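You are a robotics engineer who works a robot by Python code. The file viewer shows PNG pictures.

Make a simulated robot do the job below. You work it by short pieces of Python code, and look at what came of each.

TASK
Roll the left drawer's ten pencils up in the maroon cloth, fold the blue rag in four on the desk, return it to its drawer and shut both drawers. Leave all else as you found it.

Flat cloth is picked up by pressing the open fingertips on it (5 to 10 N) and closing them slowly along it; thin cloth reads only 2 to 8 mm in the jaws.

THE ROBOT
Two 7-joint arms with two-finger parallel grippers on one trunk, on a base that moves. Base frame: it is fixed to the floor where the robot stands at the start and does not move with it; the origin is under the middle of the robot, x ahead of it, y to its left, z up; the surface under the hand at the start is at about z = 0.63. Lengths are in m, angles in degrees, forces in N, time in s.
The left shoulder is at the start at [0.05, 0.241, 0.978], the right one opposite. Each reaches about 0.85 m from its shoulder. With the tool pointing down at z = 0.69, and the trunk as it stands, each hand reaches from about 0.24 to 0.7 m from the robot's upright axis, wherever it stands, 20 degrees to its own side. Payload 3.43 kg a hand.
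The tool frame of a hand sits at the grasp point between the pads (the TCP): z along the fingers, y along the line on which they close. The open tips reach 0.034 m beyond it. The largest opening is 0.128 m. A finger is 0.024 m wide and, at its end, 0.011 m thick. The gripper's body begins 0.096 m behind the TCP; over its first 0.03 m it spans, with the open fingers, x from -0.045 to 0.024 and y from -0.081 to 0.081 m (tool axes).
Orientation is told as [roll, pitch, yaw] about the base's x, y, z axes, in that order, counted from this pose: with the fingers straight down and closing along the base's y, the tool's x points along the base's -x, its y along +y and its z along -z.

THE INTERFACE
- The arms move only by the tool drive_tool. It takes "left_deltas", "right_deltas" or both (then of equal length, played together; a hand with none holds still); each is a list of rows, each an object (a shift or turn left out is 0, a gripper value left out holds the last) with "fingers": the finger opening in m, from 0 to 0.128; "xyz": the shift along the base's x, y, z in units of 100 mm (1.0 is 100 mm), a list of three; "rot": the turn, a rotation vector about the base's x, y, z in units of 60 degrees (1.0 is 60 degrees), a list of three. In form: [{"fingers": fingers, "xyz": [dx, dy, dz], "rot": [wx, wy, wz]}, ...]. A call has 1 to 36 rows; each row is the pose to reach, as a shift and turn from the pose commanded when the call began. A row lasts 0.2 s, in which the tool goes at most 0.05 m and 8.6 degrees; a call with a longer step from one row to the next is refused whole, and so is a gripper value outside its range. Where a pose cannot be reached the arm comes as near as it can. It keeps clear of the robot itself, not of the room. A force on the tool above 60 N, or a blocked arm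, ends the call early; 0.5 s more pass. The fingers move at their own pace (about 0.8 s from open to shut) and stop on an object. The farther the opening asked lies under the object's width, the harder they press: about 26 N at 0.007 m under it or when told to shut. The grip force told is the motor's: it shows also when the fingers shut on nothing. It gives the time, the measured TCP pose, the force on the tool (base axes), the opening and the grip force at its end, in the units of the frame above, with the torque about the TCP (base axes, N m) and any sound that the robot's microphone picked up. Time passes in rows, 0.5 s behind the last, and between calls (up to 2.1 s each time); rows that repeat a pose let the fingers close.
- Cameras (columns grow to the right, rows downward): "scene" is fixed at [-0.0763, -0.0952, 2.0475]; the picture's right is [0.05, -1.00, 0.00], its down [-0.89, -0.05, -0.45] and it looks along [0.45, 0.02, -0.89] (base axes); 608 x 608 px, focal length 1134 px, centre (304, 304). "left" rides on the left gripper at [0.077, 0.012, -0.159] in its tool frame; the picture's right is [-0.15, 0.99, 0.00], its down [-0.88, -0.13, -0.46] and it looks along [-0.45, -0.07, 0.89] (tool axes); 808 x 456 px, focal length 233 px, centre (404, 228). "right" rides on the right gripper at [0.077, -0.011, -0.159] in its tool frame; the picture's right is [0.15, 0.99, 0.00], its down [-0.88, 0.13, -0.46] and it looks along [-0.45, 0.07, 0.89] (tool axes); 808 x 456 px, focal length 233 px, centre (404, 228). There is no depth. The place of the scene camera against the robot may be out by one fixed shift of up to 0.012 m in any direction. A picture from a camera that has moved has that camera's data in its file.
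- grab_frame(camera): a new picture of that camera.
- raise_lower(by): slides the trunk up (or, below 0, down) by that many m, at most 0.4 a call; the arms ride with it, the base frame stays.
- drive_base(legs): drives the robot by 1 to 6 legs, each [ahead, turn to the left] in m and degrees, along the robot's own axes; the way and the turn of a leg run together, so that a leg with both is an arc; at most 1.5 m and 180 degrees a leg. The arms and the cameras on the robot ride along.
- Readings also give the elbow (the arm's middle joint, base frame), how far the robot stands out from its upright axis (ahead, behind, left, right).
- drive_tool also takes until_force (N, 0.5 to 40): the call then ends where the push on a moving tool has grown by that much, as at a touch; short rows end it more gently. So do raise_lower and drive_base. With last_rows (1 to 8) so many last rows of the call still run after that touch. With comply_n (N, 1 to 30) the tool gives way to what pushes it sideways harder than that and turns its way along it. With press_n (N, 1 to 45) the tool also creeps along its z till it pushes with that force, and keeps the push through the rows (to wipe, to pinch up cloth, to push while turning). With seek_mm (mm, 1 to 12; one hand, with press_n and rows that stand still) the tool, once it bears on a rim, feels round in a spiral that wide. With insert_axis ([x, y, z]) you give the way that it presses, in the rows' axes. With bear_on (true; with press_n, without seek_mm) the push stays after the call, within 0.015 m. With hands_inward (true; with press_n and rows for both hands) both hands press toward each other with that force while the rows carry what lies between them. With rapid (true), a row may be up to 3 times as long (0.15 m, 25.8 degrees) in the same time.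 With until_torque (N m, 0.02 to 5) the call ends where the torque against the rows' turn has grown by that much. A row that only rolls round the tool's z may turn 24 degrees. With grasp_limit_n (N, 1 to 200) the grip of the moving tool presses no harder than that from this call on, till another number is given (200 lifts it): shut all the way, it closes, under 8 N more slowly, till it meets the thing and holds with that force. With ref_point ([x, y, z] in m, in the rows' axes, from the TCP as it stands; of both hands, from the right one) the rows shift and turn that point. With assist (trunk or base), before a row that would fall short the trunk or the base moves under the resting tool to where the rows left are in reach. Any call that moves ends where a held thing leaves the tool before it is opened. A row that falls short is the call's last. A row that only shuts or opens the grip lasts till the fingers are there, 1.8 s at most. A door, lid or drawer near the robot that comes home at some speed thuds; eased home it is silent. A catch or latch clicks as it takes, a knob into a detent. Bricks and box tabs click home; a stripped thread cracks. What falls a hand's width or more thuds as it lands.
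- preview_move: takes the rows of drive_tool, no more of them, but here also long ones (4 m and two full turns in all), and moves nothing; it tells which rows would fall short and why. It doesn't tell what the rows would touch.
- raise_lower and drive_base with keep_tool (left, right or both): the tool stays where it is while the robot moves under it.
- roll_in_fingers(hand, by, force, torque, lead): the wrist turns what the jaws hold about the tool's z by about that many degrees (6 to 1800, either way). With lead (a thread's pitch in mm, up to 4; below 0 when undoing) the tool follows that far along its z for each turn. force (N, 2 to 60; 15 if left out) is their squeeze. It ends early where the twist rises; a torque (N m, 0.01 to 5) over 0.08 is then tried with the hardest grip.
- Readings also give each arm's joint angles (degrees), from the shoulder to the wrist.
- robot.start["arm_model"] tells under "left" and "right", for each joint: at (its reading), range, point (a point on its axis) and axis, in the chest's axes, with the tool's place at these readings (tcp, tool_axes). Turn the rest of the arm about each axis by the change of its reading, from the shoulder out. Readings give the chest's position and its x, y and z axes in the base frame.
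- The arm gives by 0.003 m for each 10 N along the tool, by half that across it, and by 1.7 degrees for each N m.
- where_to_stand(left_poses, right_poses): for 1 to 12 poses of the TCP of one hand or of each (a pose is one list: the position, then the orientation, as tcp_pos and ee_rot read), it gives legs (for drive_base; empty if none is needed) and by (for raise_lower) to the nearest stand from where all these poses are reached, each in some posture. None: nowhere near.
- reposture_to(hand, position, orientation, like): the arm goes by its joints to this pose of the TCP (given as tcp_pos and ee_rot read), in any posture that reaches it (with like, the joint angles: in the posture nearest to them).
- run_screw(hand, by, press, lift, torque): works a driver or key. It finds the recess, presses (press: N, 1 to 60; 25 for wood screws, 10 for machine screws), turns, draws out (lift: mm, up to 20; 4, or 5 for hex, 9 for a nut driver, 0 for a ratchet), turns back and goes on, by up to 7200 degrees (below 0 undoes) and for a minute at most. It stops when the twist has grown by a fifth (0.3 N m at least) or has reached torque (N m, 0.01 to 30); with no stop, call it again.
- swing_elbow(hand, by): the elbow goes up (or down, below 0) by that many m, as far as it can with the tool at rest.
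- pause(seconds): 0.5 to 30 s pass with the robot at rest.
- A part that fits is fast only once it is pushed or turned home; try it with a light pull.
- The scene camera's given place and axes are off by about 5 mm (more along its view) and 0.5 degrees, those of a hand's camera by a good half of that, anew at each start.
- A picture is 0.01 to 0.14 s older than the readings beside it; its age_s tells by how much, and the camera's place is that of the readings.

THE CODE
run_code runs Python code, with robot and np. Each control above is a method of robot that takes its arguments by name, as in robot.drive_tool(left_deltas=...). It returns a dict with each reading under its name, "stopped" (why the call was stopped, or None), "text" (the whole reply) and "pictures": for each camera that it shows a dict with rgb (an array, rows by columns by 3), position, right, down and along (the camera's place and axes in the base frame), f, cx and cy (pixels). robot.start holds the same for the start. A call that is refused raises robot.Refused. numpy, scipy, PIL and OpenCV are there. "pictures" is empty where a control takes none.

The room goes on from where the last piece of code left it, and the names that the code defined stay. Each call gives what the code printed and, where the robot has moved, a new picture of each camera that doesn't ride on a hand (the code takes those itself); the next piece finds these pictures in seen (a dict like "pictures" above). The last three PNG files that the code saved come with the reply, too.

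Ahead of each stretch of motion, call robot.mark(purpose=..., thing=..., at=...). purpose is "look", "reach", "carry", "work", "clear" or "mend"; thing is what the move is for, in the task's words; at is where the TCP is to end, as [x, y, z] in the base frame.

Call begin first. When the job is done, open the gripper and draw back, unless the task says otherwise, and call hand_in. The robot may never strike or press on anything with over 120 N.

Request:
begin()

```text
The code runs in /workdir/runs/start0.
time_s: 0.0
left_tcp_pos: [0.5391, 0.1087, 0.788]
left_ee_rot: [0.0, 0.0, 0.0]
left_wrist_force: [0.0, 0.0, 0.0]
left_ft_torque: [0.0, 0.0, 0.0]
left_width: 0.128
left_grasp_force: 0.2
left_joint angles: [86.6, 20.6, -75.7, 74.8, 83.5, -101.7, 53.1]
left_elbow: [0.347, 0.332, 0.965]
right_tcp_pos: [0.4429, -0.2211, 0.8889]
right_ee_rot: [0.0, 0.0, 0.0]
right_wrist_force: [0.0, 0.0, 0.0]
right_ft_torque: [0.0, 0.0, 0.0]
right_width: 0.128
right_grasp_force: 0.1
right_joint angles: [116.6, 46.3, -98.0, 100.7, -69.9, 97.8, -125.5]
right_elbow: [0.256, -0.451, 1.078]
trunk travel left (down, up): [-0.149, 0.252]
robot x, y, heading: [-0.0007, -0.0006, 0.0]
stands out: [0.59, 0.28, 0.4, 0.52]
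chest position: [0.0, 0.0, 0.9777]
chest axes: [[1.0, 0.0, 0.0], [0.0, 1.0, 0.0], [0.0, 0.0, 1.0]]
at 0 s; pictures: scene
```

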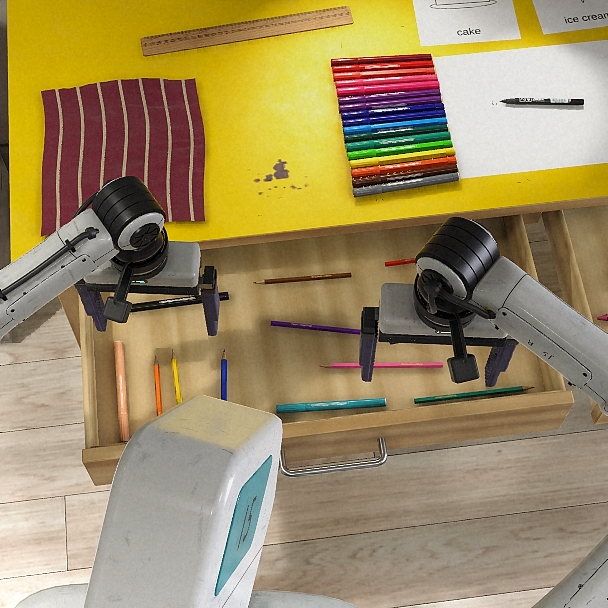

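```python
from PIL import Image
import json
print(robot.start.keys())
def save(pic,name,scale=1):
    im=Image.fromarray(pic['rgb'])
    if scale!=1: im=im.resize((int(im.width*scale),int(im.height*scale)),Image.LANCZOS)
    im.save(name)
P={}
for c in ['left','right','scene']:
    r=robot.grab_frame(camera=c)
    P[c]=r['pictures'][c]
    print(c,{k:v for k,v in P[c].items() if k!='rgb'})
save(P['left'],'l0.png',2);save(P['right'],'r0.png',2);save(P['scene'],'s0.png',2.5)
print(robot.start['arm_model'])
print(r['text'])
```

```text
dict_keys(['stopped', 'text', 'time_s', 'left_tcp_pos', 'left_ee_rot', 'left_wrist_force', 'left_ft_torque', 'left_width', 'left_grasp_force', 'left_joint angles', 'left_elbow', 'right_tcp_pos', 'right_ee_rot', 'right_wrist_force', 'right_ft_torque', 'right_width', 'right_grasp_force', 'right_joint angles', 'right_elbow', 'trunk travel left (down, up)', 'robot x, y, heading', 'stands out', 'chest position', 'chest axes', 'pictures', 'arm_model'])
left {'position': array([0.4615, 0.1204, 0.9464]), 'right': array([1.459e-01, 9.893e-01, 1.000e-04]), 'down': array([ 0.8802, -0.1298,  0.4565]), 'along': array([ 0.4517, -0.0665, -0.8897]), 'f': 233.0, 'cx': 404.0, 'cy': 228.0, 'age_s': 0.097}
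right {'position': array([ 0.3664, -0.2327,  1.0476]), 'right': array([-1.467e-01,  9.892e-01,  4.000e-04]), 'down': array([0.8801, 0.1303, 0.4566]), 'along': array([ 0.4517,  0.0673, -0.8896]), 'f': 233.0, 'cx': 404.0, 'cy': 228.0, 'age_s': 0.089}
scene {'position': array([-0.0763, -0.0952,  2.0475]), 'right': array([ 0.054 , -0.9985,  0.    ]), 'down': array([-0.8908, -0.0482, -0.4518]), 'along': array([ 0.4511,  0.0244, -0.8921]), 'f': 1134.5, 'cx': 304.0, 'cy': 304.0, 'age_s': 0.096}
{'left': {'at': [86.63, 20.64, -75.74, 74.82, 83.46, -101.72, 53.15], 'range': [[-66.0, 170.0], [-23.0, 147.0], [-147.0, 147.0], [2.0, 144.0], [-164.0, 164.0], [-115.0, 115.0], [-172.0, 172.0]], 'point': [[0.05, 0.1768, 0.0], [0.05, 0.2412, 0.0], [0.1369, 0.2739, -0.0051], [0.3467, 0.3323, -0.0125], [0.4193, 0.2686, 0.0048], [0.5392, 0.1089, 0.0463], [0.5392, 0.1089, -0.0087]], 'axis': [[0.0, -1.0, 0.0], [0.0587, 0.0, 0.9983], [-0.9342, -0.3524, 0.055], [0.0297, -0.2305, -0.9726], [-0.5877, 0.783, -0.2036], [-0.7999, -0.6002, 0.0007], [0.0003, 0.0008, 1.0]], 'slides': [False, False, False, False, False, False, False], 'tcp': [0.5391, 0.1087, -0.1897], 'tool_axes': [[-1.0, -0.0006, 0.0003], [-0.0006, 1.0, -0.0008], [-0.0003, -0.0008, -1.0]]}, 'right': {'at': [116.62, 46.26, -98.04, 100.7, -69.89, 97.75, -125.49], 'range': [[-66.0, 170.0], [-23.0, 147.0], [-147.0, 147.0], [2.0, 144.0], [-164.0, 164.0], [-115.0, 115.0], [-172.0, 172.0]], 'point': [[0.05, -0.1767, 0.0], [0.05, -0.2411, 0.0], [0.1075, -0.3083, 0.0288], [0.2556, -0.4514, 0.0999], [0.3256, -0.3856, 0.1197], [0.443, -0.221, 0.1471], [0.443, -0.2211, 0.0921]], 'axis': [[0.0, -1.0, 0.0], [0.4481, 0.0, -0.894], [0.6181, -0.7225, 0.3098], [-0.3534, 0.0967, 0.9305], [0.5752, 0.8068, 0.1346], [-0.8142, 0.5805, 0.0], [-0.0002, -0.0002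, -1.0]], 'slides': [False, False, False, False, False, False, False], 'tcp': [0.4429, -0.2211, -0.0889], 'tool_axes': [[-1.0, 0.0, 0.0002], [0.0, 1.0, -0.0002], [-0.0002, -0.0002, -1.0]]}}
taken
at 0 s; pictures: l0.png, r0.png, s0.png
```

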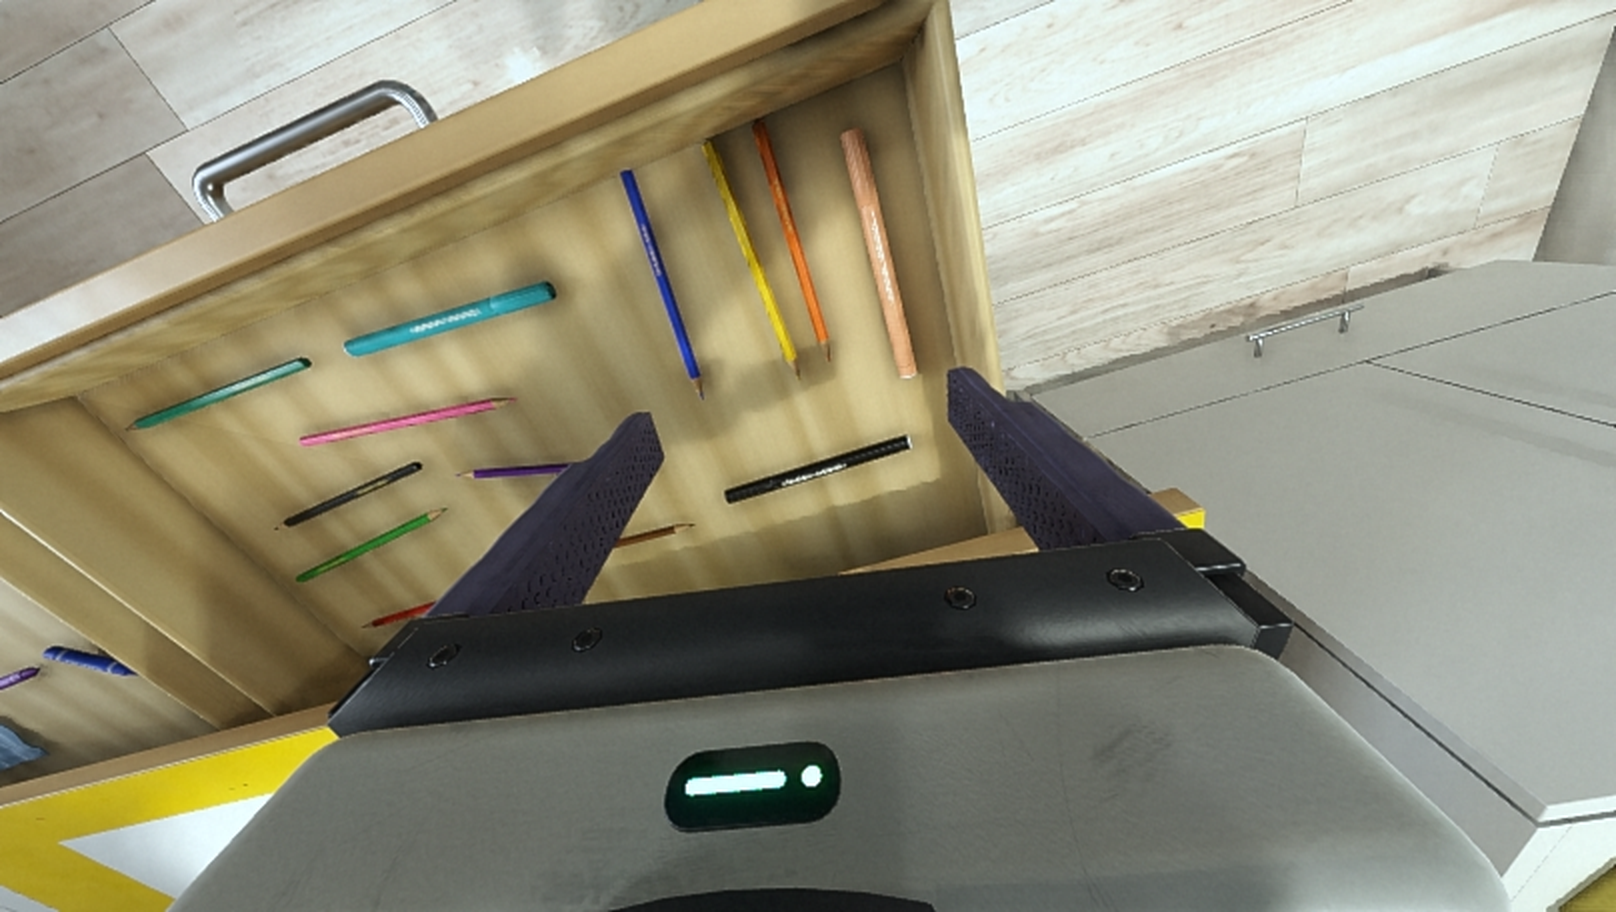

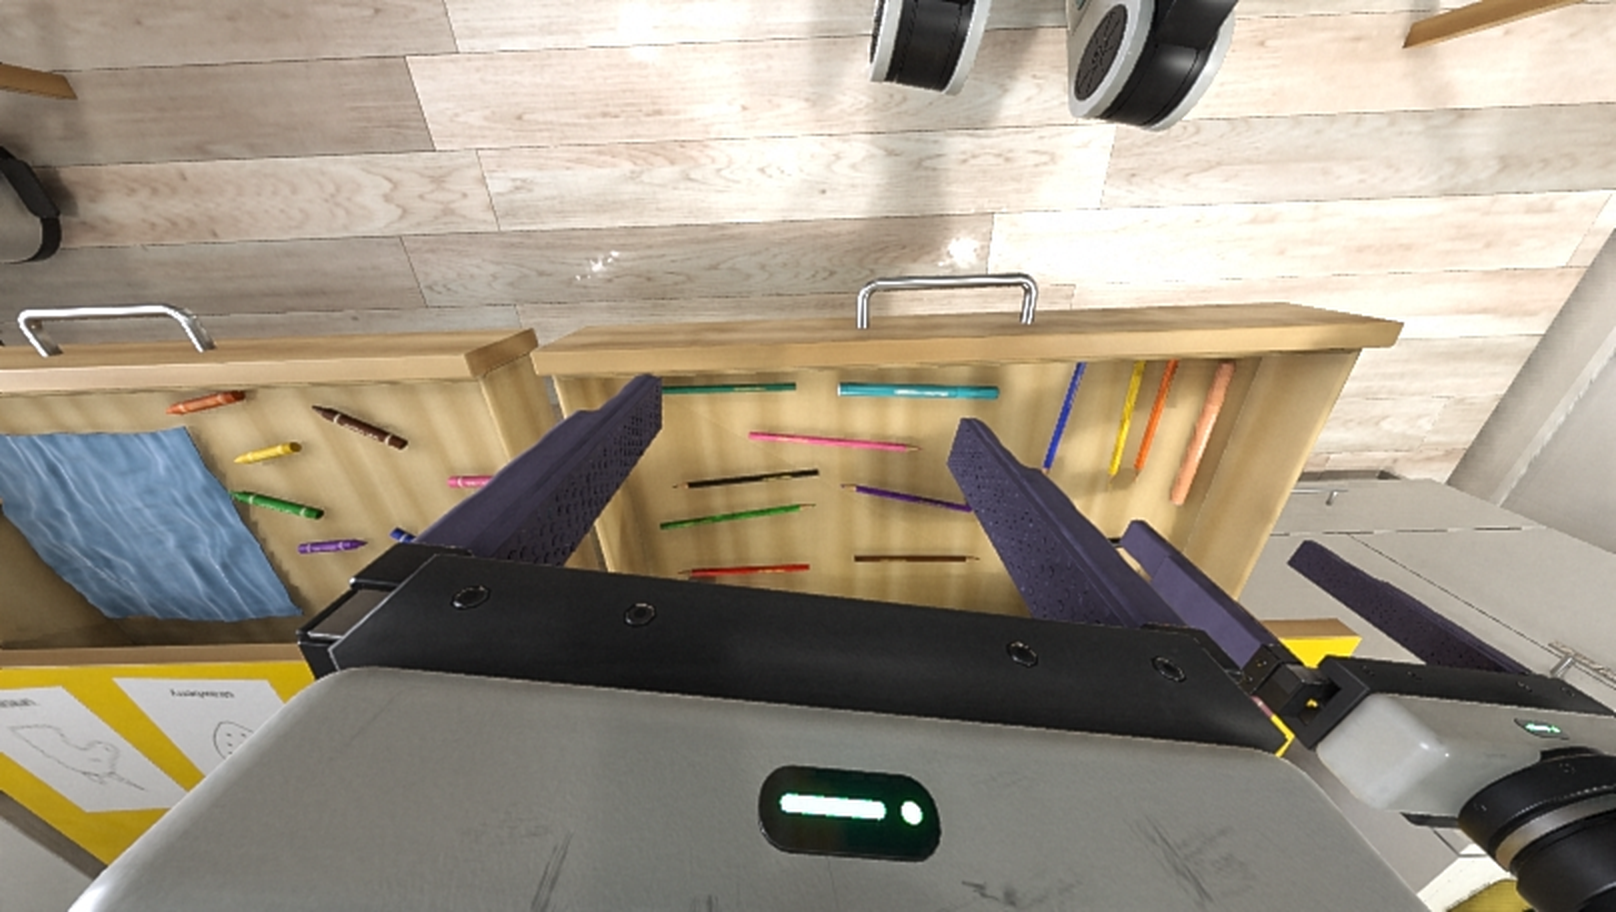

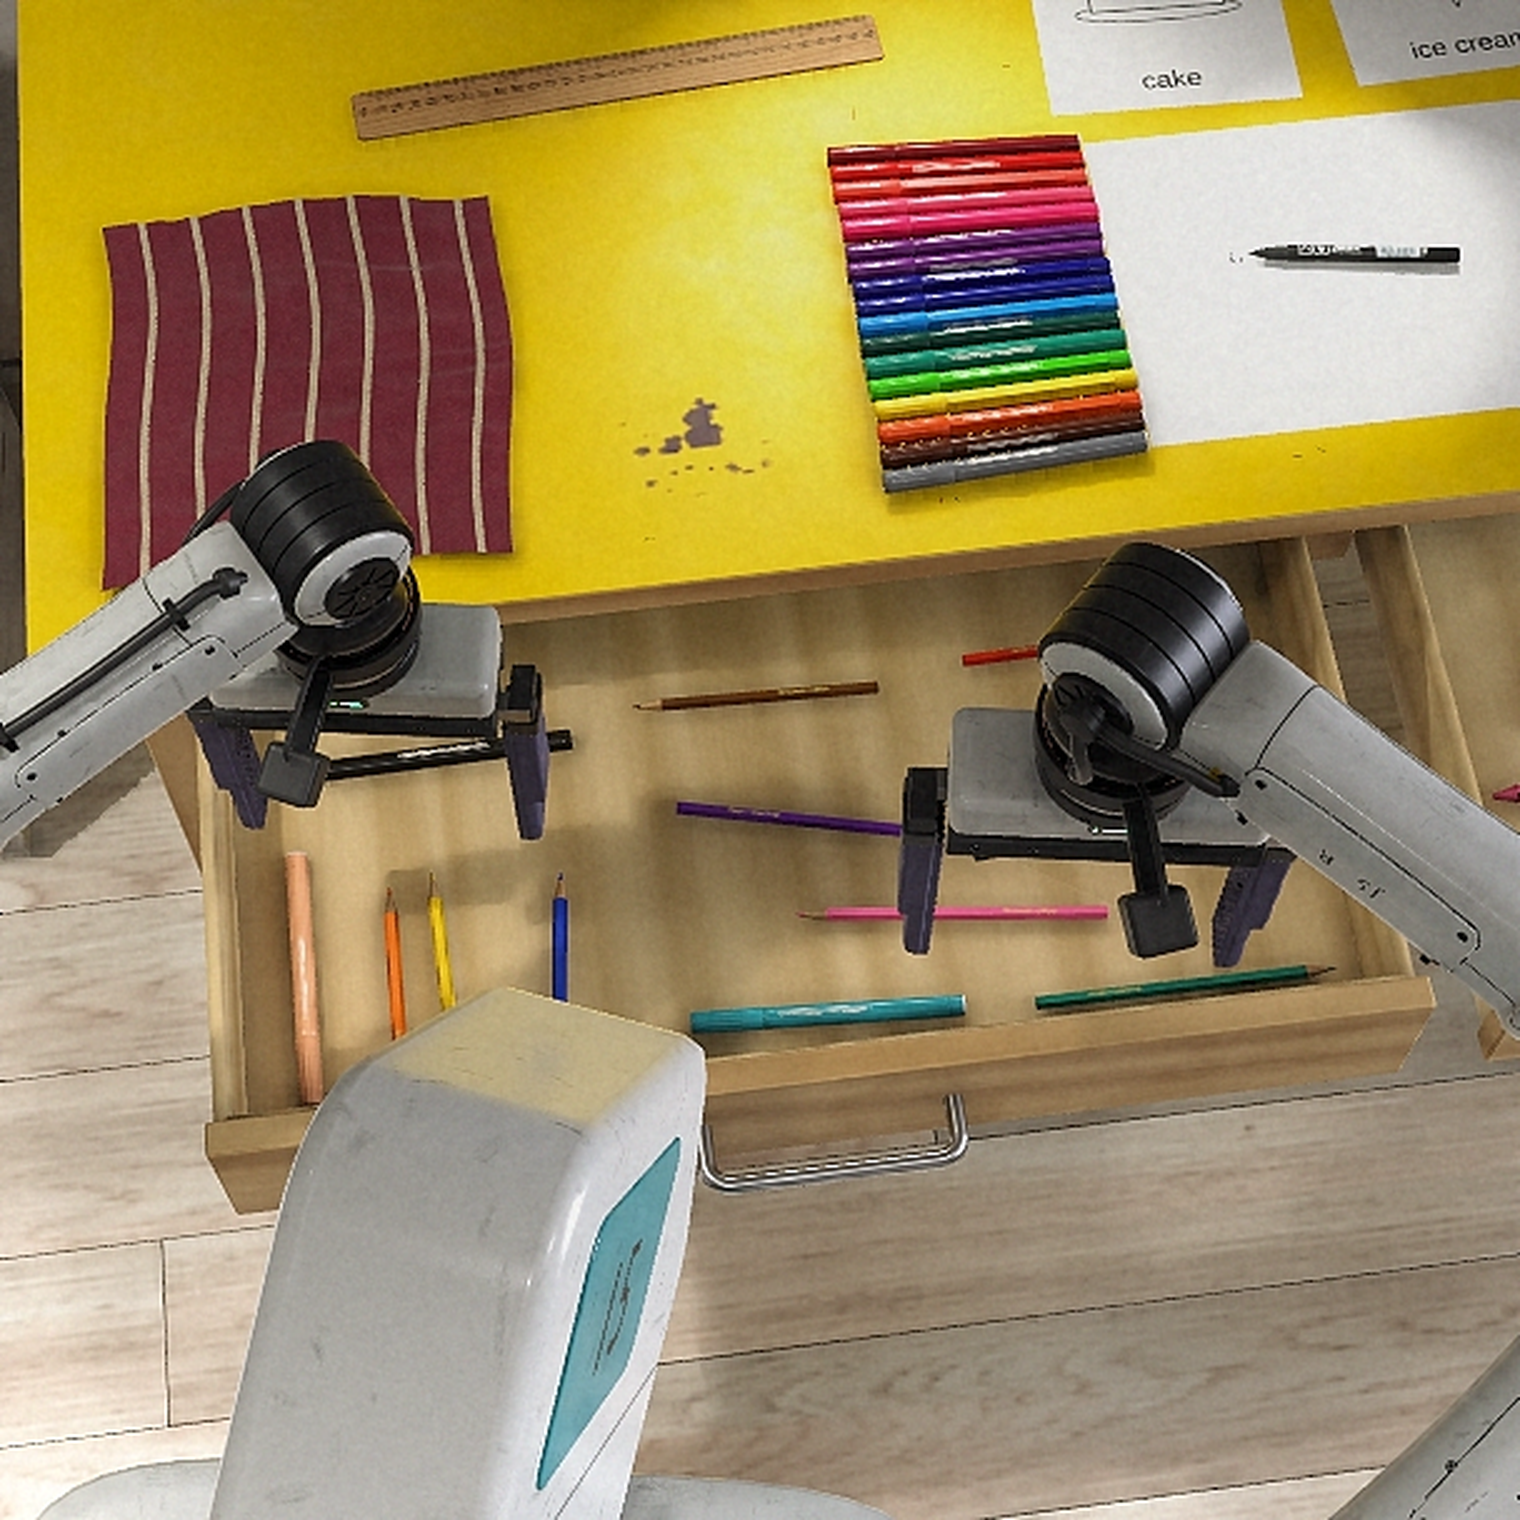

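```python
def ray(p,u,v):
    d=p['along']+p['right']*(u-p['cx'])/p['f']+p['down']*(v-p['cy'])/p['f']
    return p['position'],d/np.linalg.norm(d)
def onz(p,u,v,z):
    o,d=ray(p,u,v); return o+d*(z-o[2])/d[2]
def proj(p,X):
    X=np.asarray(X,float)-p['position']; z=X@p['along']
    return np.stack([p['cx']+p['f']*(X@p['right'])/z,p['cy']+p['f']*(X@p['down'])/z],-1)
def tri(*obs):
    A=np.zeros((3,3));b=np.zeros(3);R=[]
    for p,u,v in obs:
        o,d=ray(p,u,v);M=np.eye(3)-np.outer(d,d);A+=M;b+=M@o;R.append((o,M))
    X=np.linalg.solve(A,b)
    return X.round(4),[round(float(np.linalg.norm(M@(X-o))),4) for o,M in R]
def crop(p,box,name,scale=4):
    im=Image.fromarray(p['rgb']).crop(box); im=im.resize((im.width*scale,im.height*scale),Image.BICUBIC); im.save(name)
P0=dict(P)
L,Rr,S=P0['left'],P0['right'],P0['scene']
s=lambda u,v:(S,u/2.5,v/2.5); l=lambda u,v:(L,u/2,v/2); r_=lambda u,v:(Rr,u/2,v/2)
print('teal white end',tri(s(966,1005),l(346,348),r_(838,390)))
print('teal cap end',tri(s(692,1022),l(555,290),r_(999,393)))
print('pink tip',tri(s(797,915),l(517,399),r_(921,449)))
print('pink end',tri(s(1108,912),l(301,442),r_(750,436)))
print('brown tip',tri(s(633,708),l(695,524),r_(981,558)))
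print('dgreen end',tri(s(1036,1002),l(310,362),r_(796,386)))
print('blue tip',tri(s(561,871),l(702,401)))
print('peach end',tri(s(297,853),l(908,377),r_(1177,503)))
print('front R top outer corner',tri(s(1435,1005),r_(532,352)))
print('front L top outer corner',tri(s(207,1152),r_(1402,323)))
print('handle L',tri(s(722,1186),l(392,88),r_(1030,279)))
print('handle R',tri(s(957,1155),l(203,180),r_(868,283)))
print('desk FL corner',tri(l(1204,513),r_(1361,638)))
crop(S,(0,60,304,260),'a.png',5)
crop(Rr,(0,130,404,400),'b.png',4)
```

```text
teal white end (array([ 0.4939, -0.1802,  0.6508]), [0.0071, 0.0021, 0.0072])
teal cap end (array([ 0.4789, -0.0358,  0.6444]), [0.0071, 0.0034, 0.0049])
pink tip (array([ 0.5434, -0.0898,  0.6448]), [0.0084, 0.0029, 0.007])
pink end (array([ 0.551 , -0.2541,  0.6502]), [0.0055, 0.002, 0.0066])
brown tip (array([0.6614, 0.0066, 0.6479]), [0.0091, 0.0048, 0.0061])
dgreen end (array([ 0.4994, -0.2175,  0.6435]), [0.0065, 0.0016, 0.0066])
blue tip (array([0.5475, 0.0433, 0.679 ]), [0.0032, 0.0032])
peach end (array([0.5672, 0.183 , 0.6413]), [0.0104, 0.0095, 0.0033])
front R top outer corner (array([ 0.4696, -0.4011,  0.7407]), [0.0026, 0.0026])
front L top outer corner (array([0.371 , 0.2041, 0.7027]), [0.0, 0.0])
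handle L (array([ 0.3803, -0.058 ,  0.6754]), [0.0076, 0.0044, 0.0042])
handle R (array([ 0.4015, -0.1759,  0.674 ]), [0.0067, 0.0019, 0.0057])
desk FL corner (array([0.6179, 0.2927, 0.7578]), [0.0014, 0.0014])
at 0 s; pictures: a.png, b.png
```

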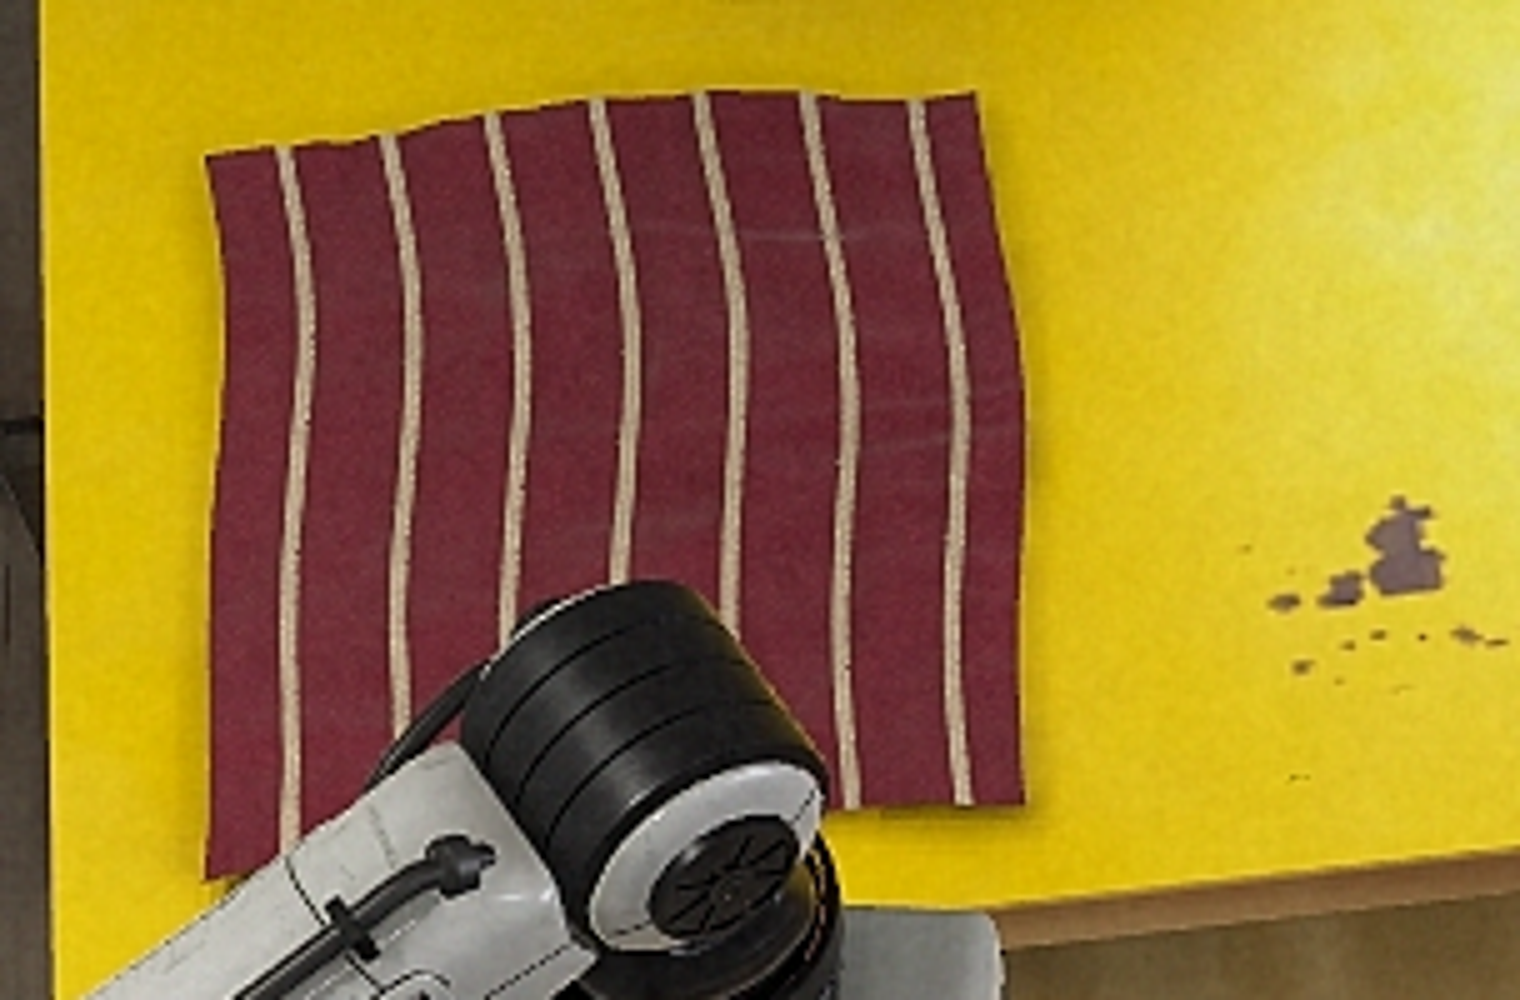

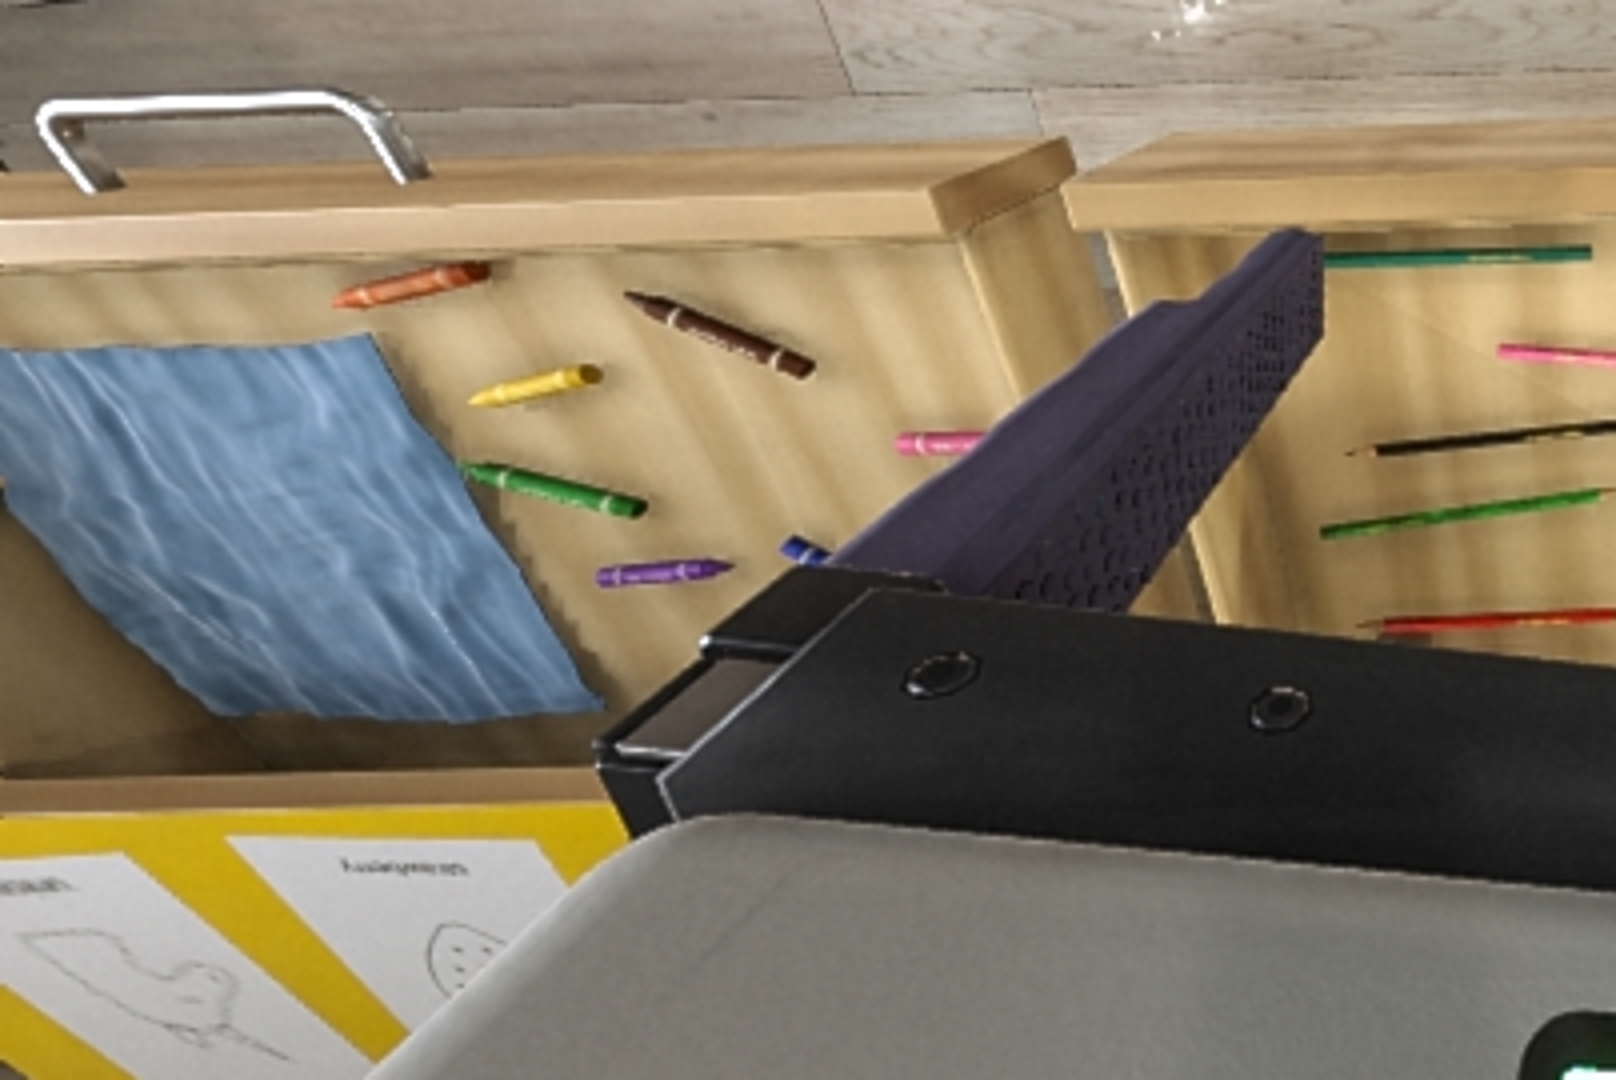

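```python
print('teal white end',tri(l(346,348),r_(838,390)))
print('teal cap end',tri(l(555,290),r_(999,393)))
print('pink tip',tri(l(517,399),r_(921,449)))
print('pink end',tri(l(301,442),r_(750,436)))
print('brown tip',tri(l(695,524),r_(981,558)))
print('dgreen end',tri(l(310,362),r_(796,386)))
print('peach end',tri(l(908,377),r_(1177,503)))
print('handle L',tri(l(392,88),r_(1030,279)))
print('handle R',tri(l(203,180),r_(868,283)))
crop(L,(40,30,340,340),'a.png',5)
crop(L,(280,30,580,300),'b.png',5)
crop(Rr,(310,120,630,320),'c.png',5)
```

```text
teal white end (array([ 0.4956, -0.1852,  0.6489]), [0.0034, 0.0034])
teal cap end (array([ 0.4801, -0.0398,  0.6449]), [0.0017, 0.0017])
pink tip (array([ 0.5453, -0.0949,  0.6433]), [0.0026, 0.0026])
pink end (array([ 0.5532, -0.2592,  0.647 ]), [0.0033, 0.0033])
brown tip (array([0.6624, 0.0014, 0.6473]), [0.0025, 0.0025])
dgreen end (array([ 0.5009, -0.2228,  0.6406]), [0.0027, 0.0027])
peach end (array([0.5637, 0.1711, 0.6532]), [0.001, 0.001])
handle L (array([ 0.3821, -0.0621,  0.6774]), [0.0009, 0.0009])
handle R (array([ 0.4022, -0.1805,  0.6729]), [0.0018, 0.0018])
at 0 s; pictures: a.png, b.png, c.png
```

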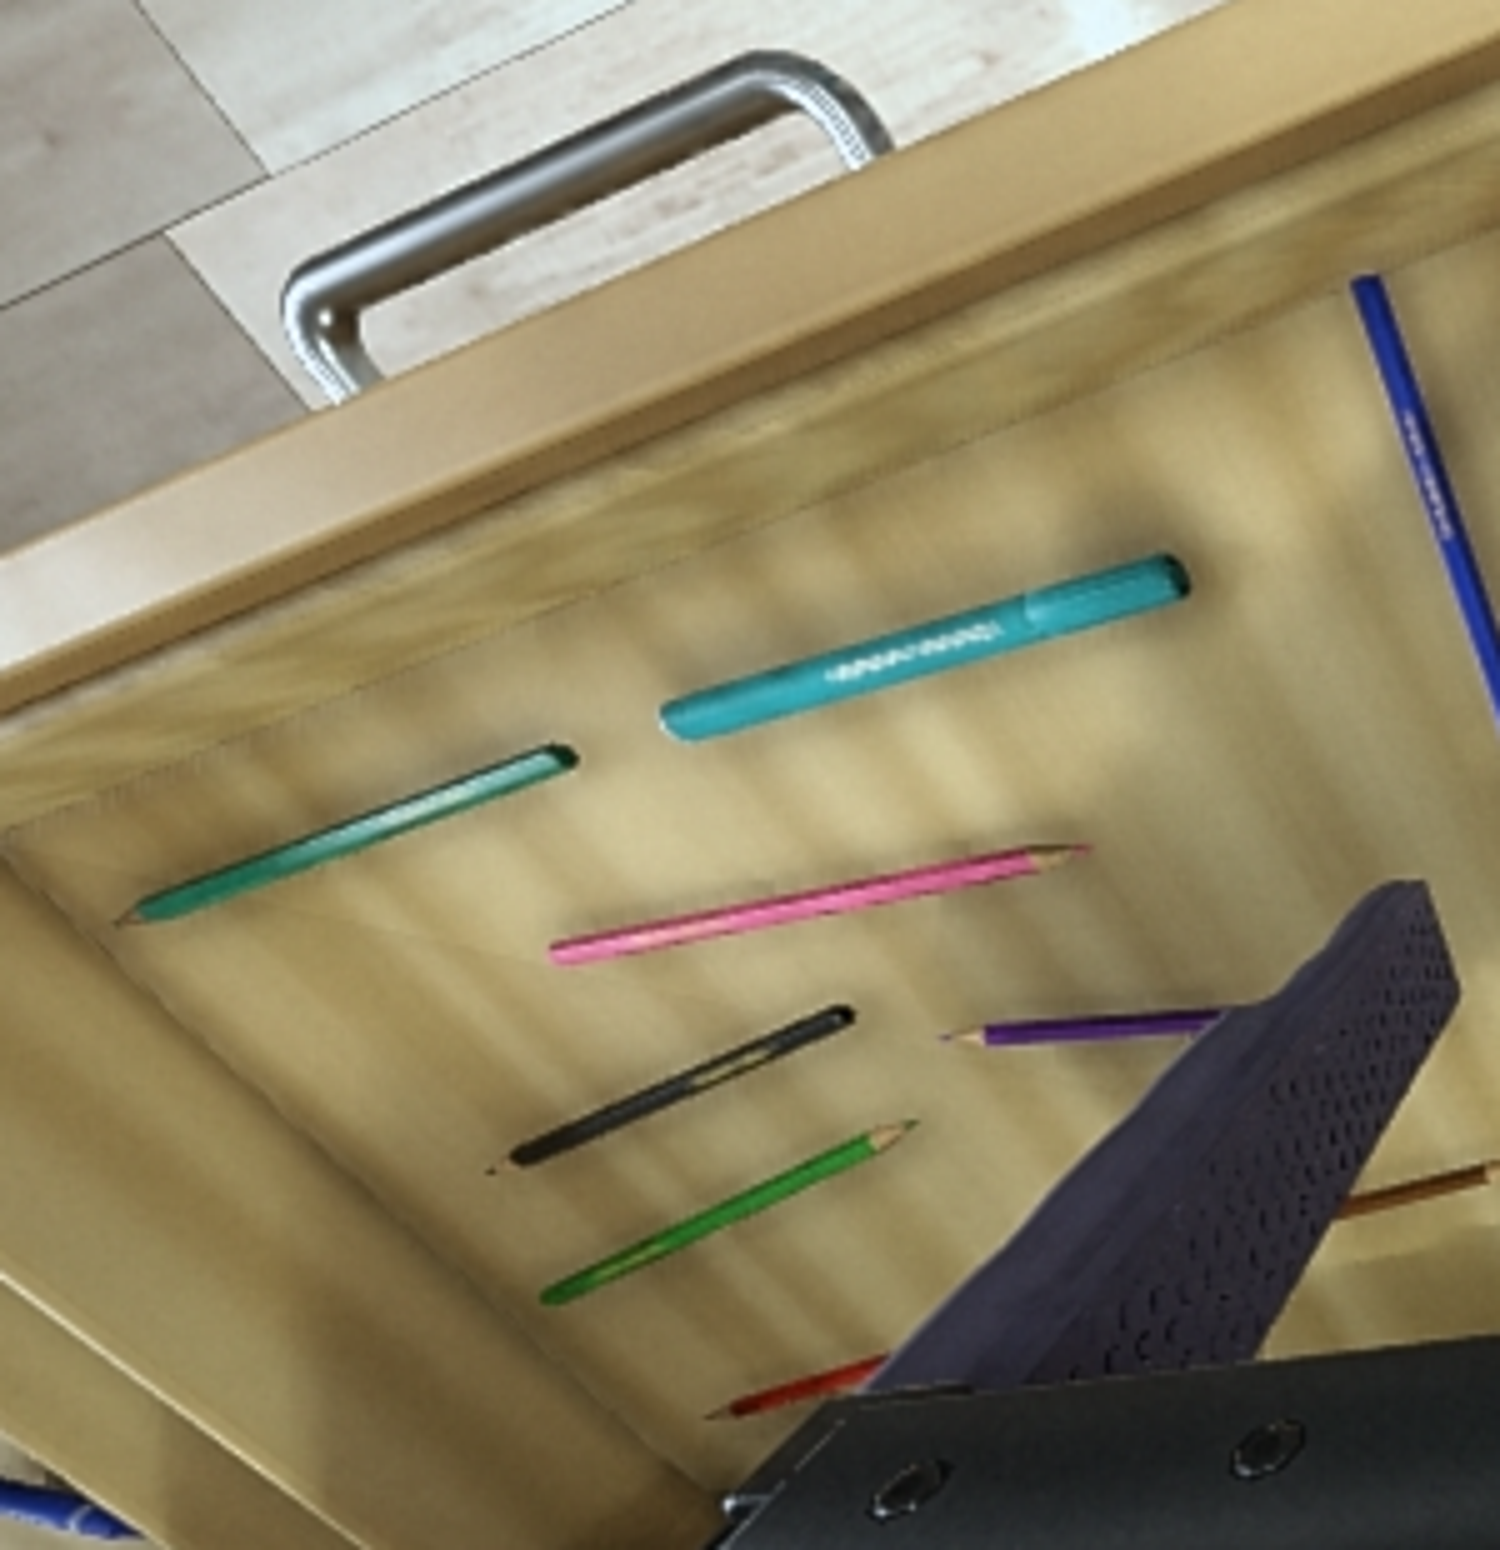

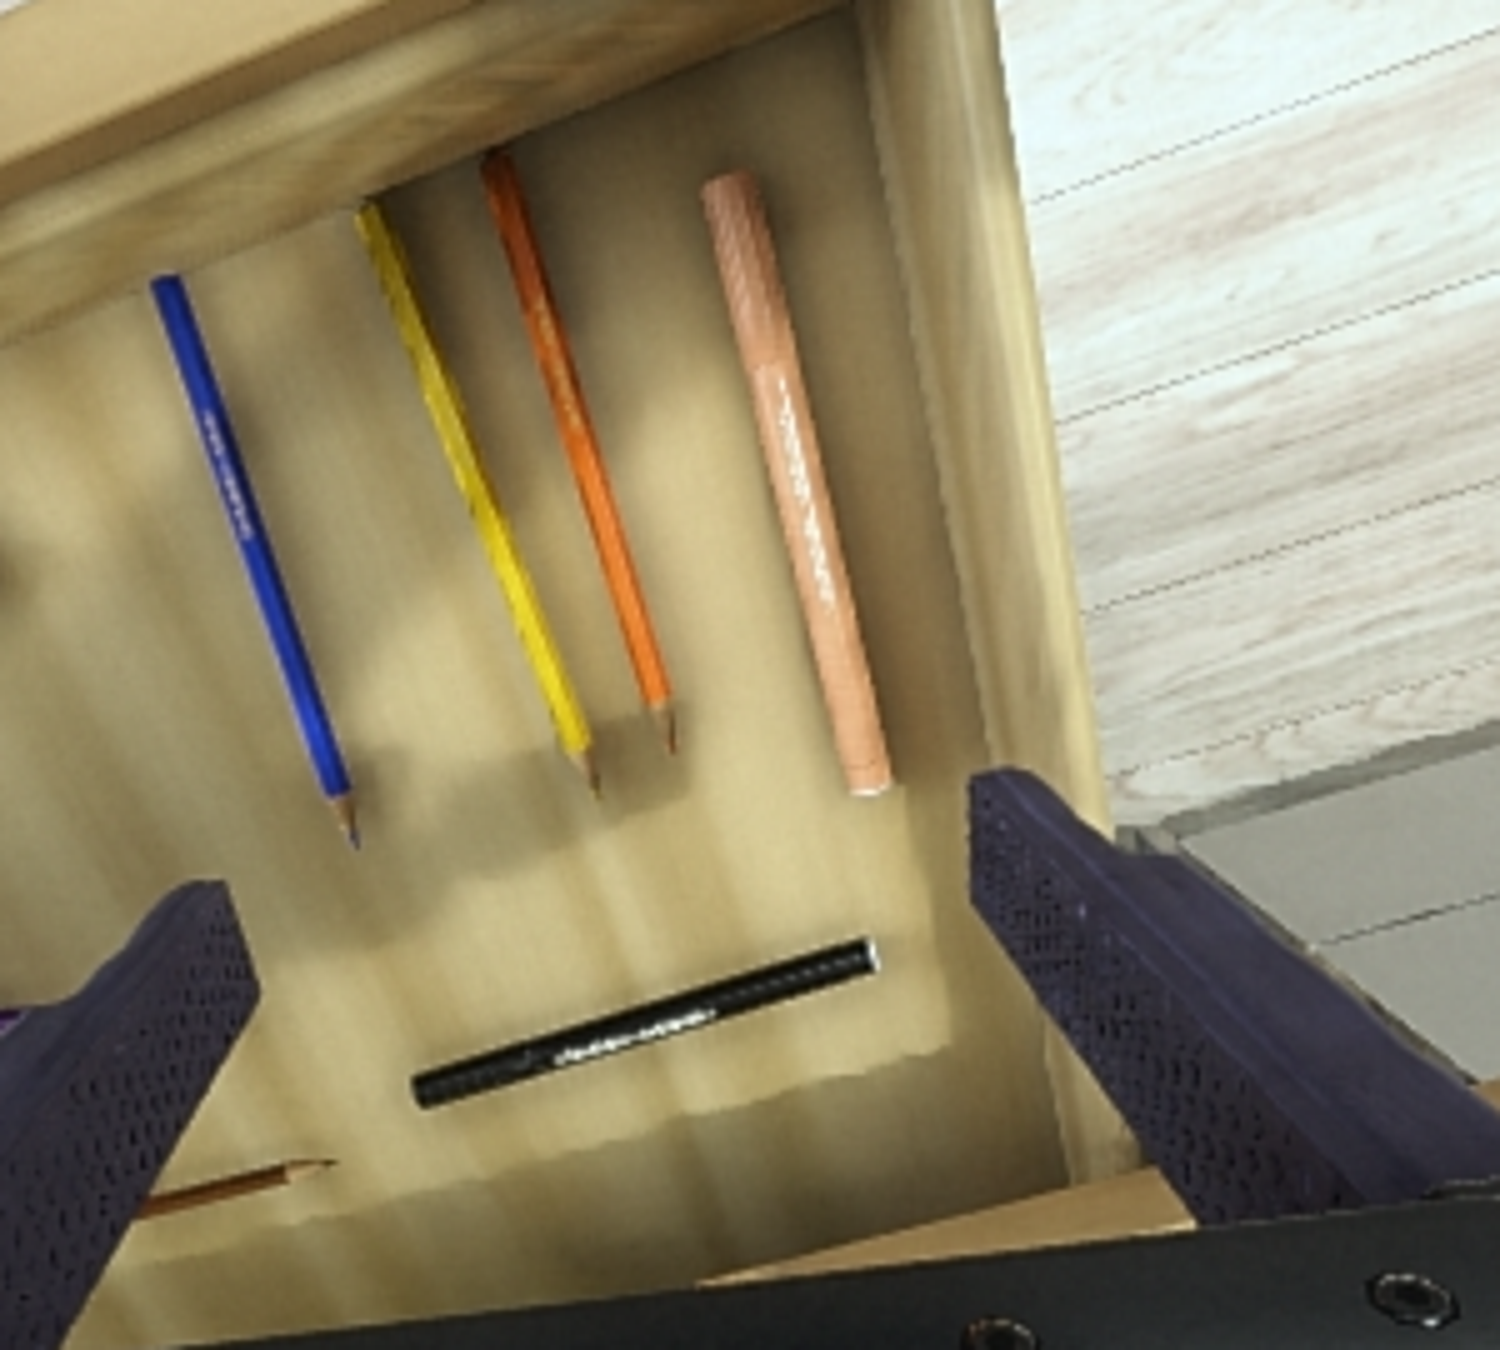

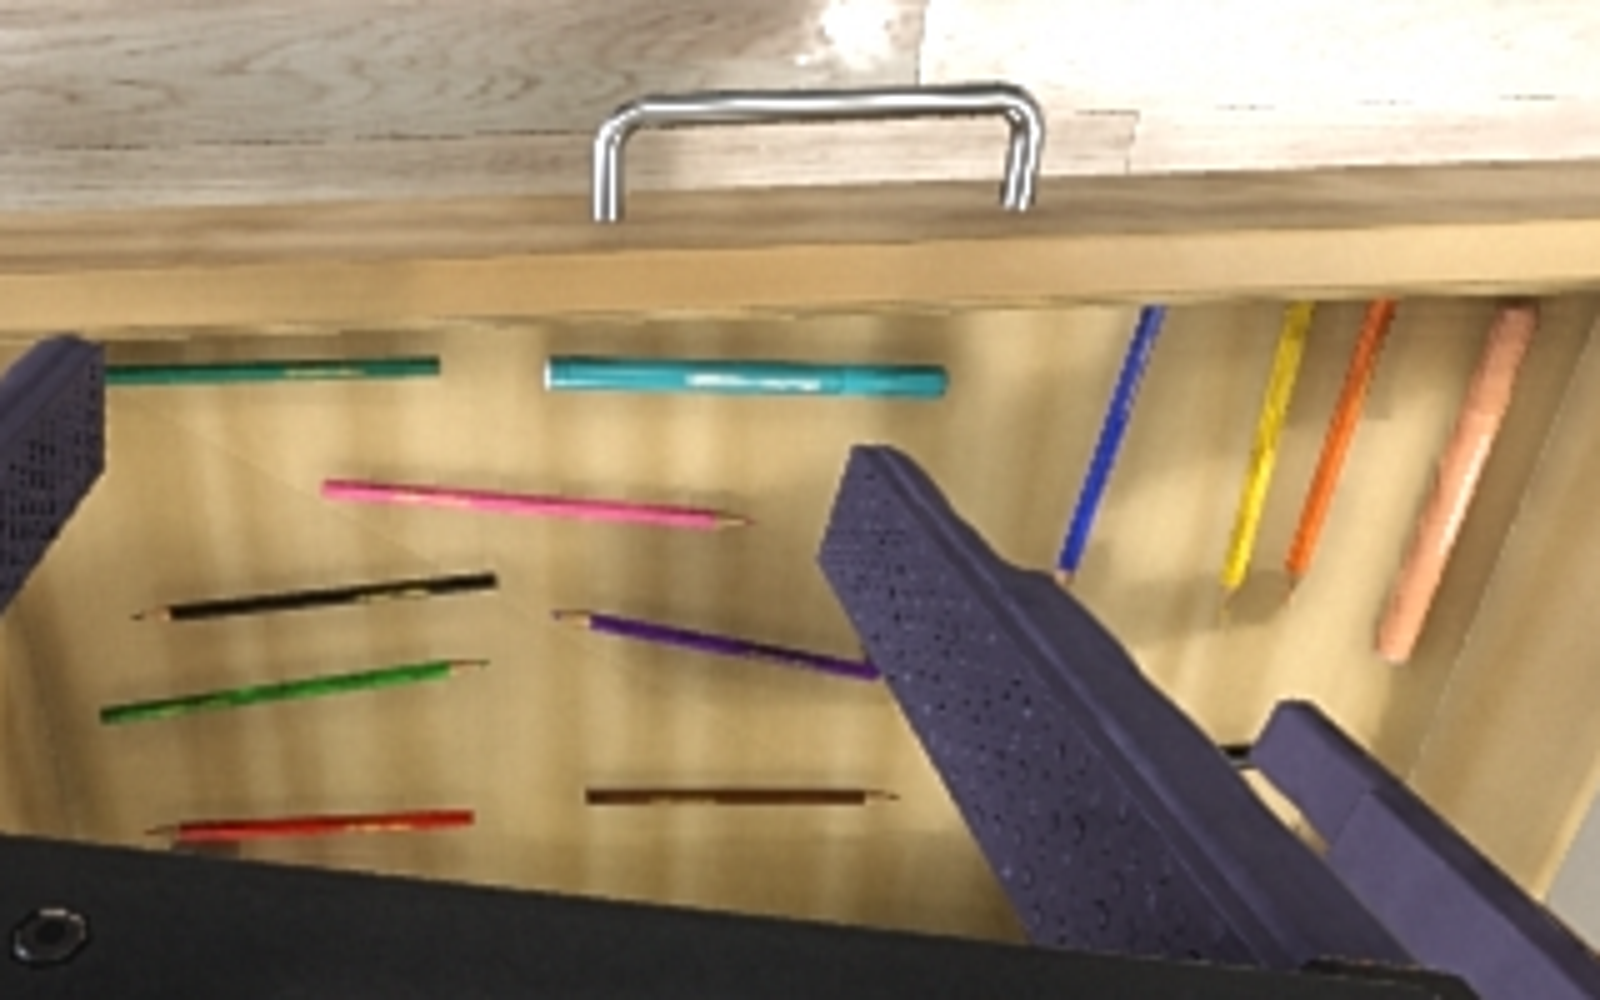

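```python
from scipy.spatial.transform import Rotation as Rot
R0=np.diag([-1.,1,-1])
def Rtool(rpy): return Rot.from_euler('xyz',rpy,degrees=True).as_matrix()@R0
for c,p,t in (('left',L,robot.start['left_tcp_pos']),('right',Rr,robot.start['right_tcp_pos'])):
    for y in (-.064,.064):
        for x in (.012,-.012):
            X=np.array(t)+R0@np.array([x,y,.034]); print(c,x,y,proj(p,X).round(1),proj(S,X).round(1))
crop(S,(60,230,360,490),'a.png',5)
crop(S,(300,200,608,490),'b.png',5)
```

```text
left 0.012 -0.064 [330.  205.1] [219.  335.9]
left -0.012 -0.064 [337.5 228.9] [220.7 318.8]
left 0.012 0.064 [476.4 184.5] [118.  330.9]
left -0.012 0.064 [476.5 210.4] [120.4 313.9]
right 0.012 -0.064 [331.4 183. ] [495.1 388.7]
right -0.012 -0.064 [331.3 209. ] [494.7 369.3]
right 0.012 0.064 [477.9 203.8] [382.4 383.1]
right -0.012 0.064 [470.4 227.7] [382.8 363.8]
at 0 s; pictures: a.png, b.png
```

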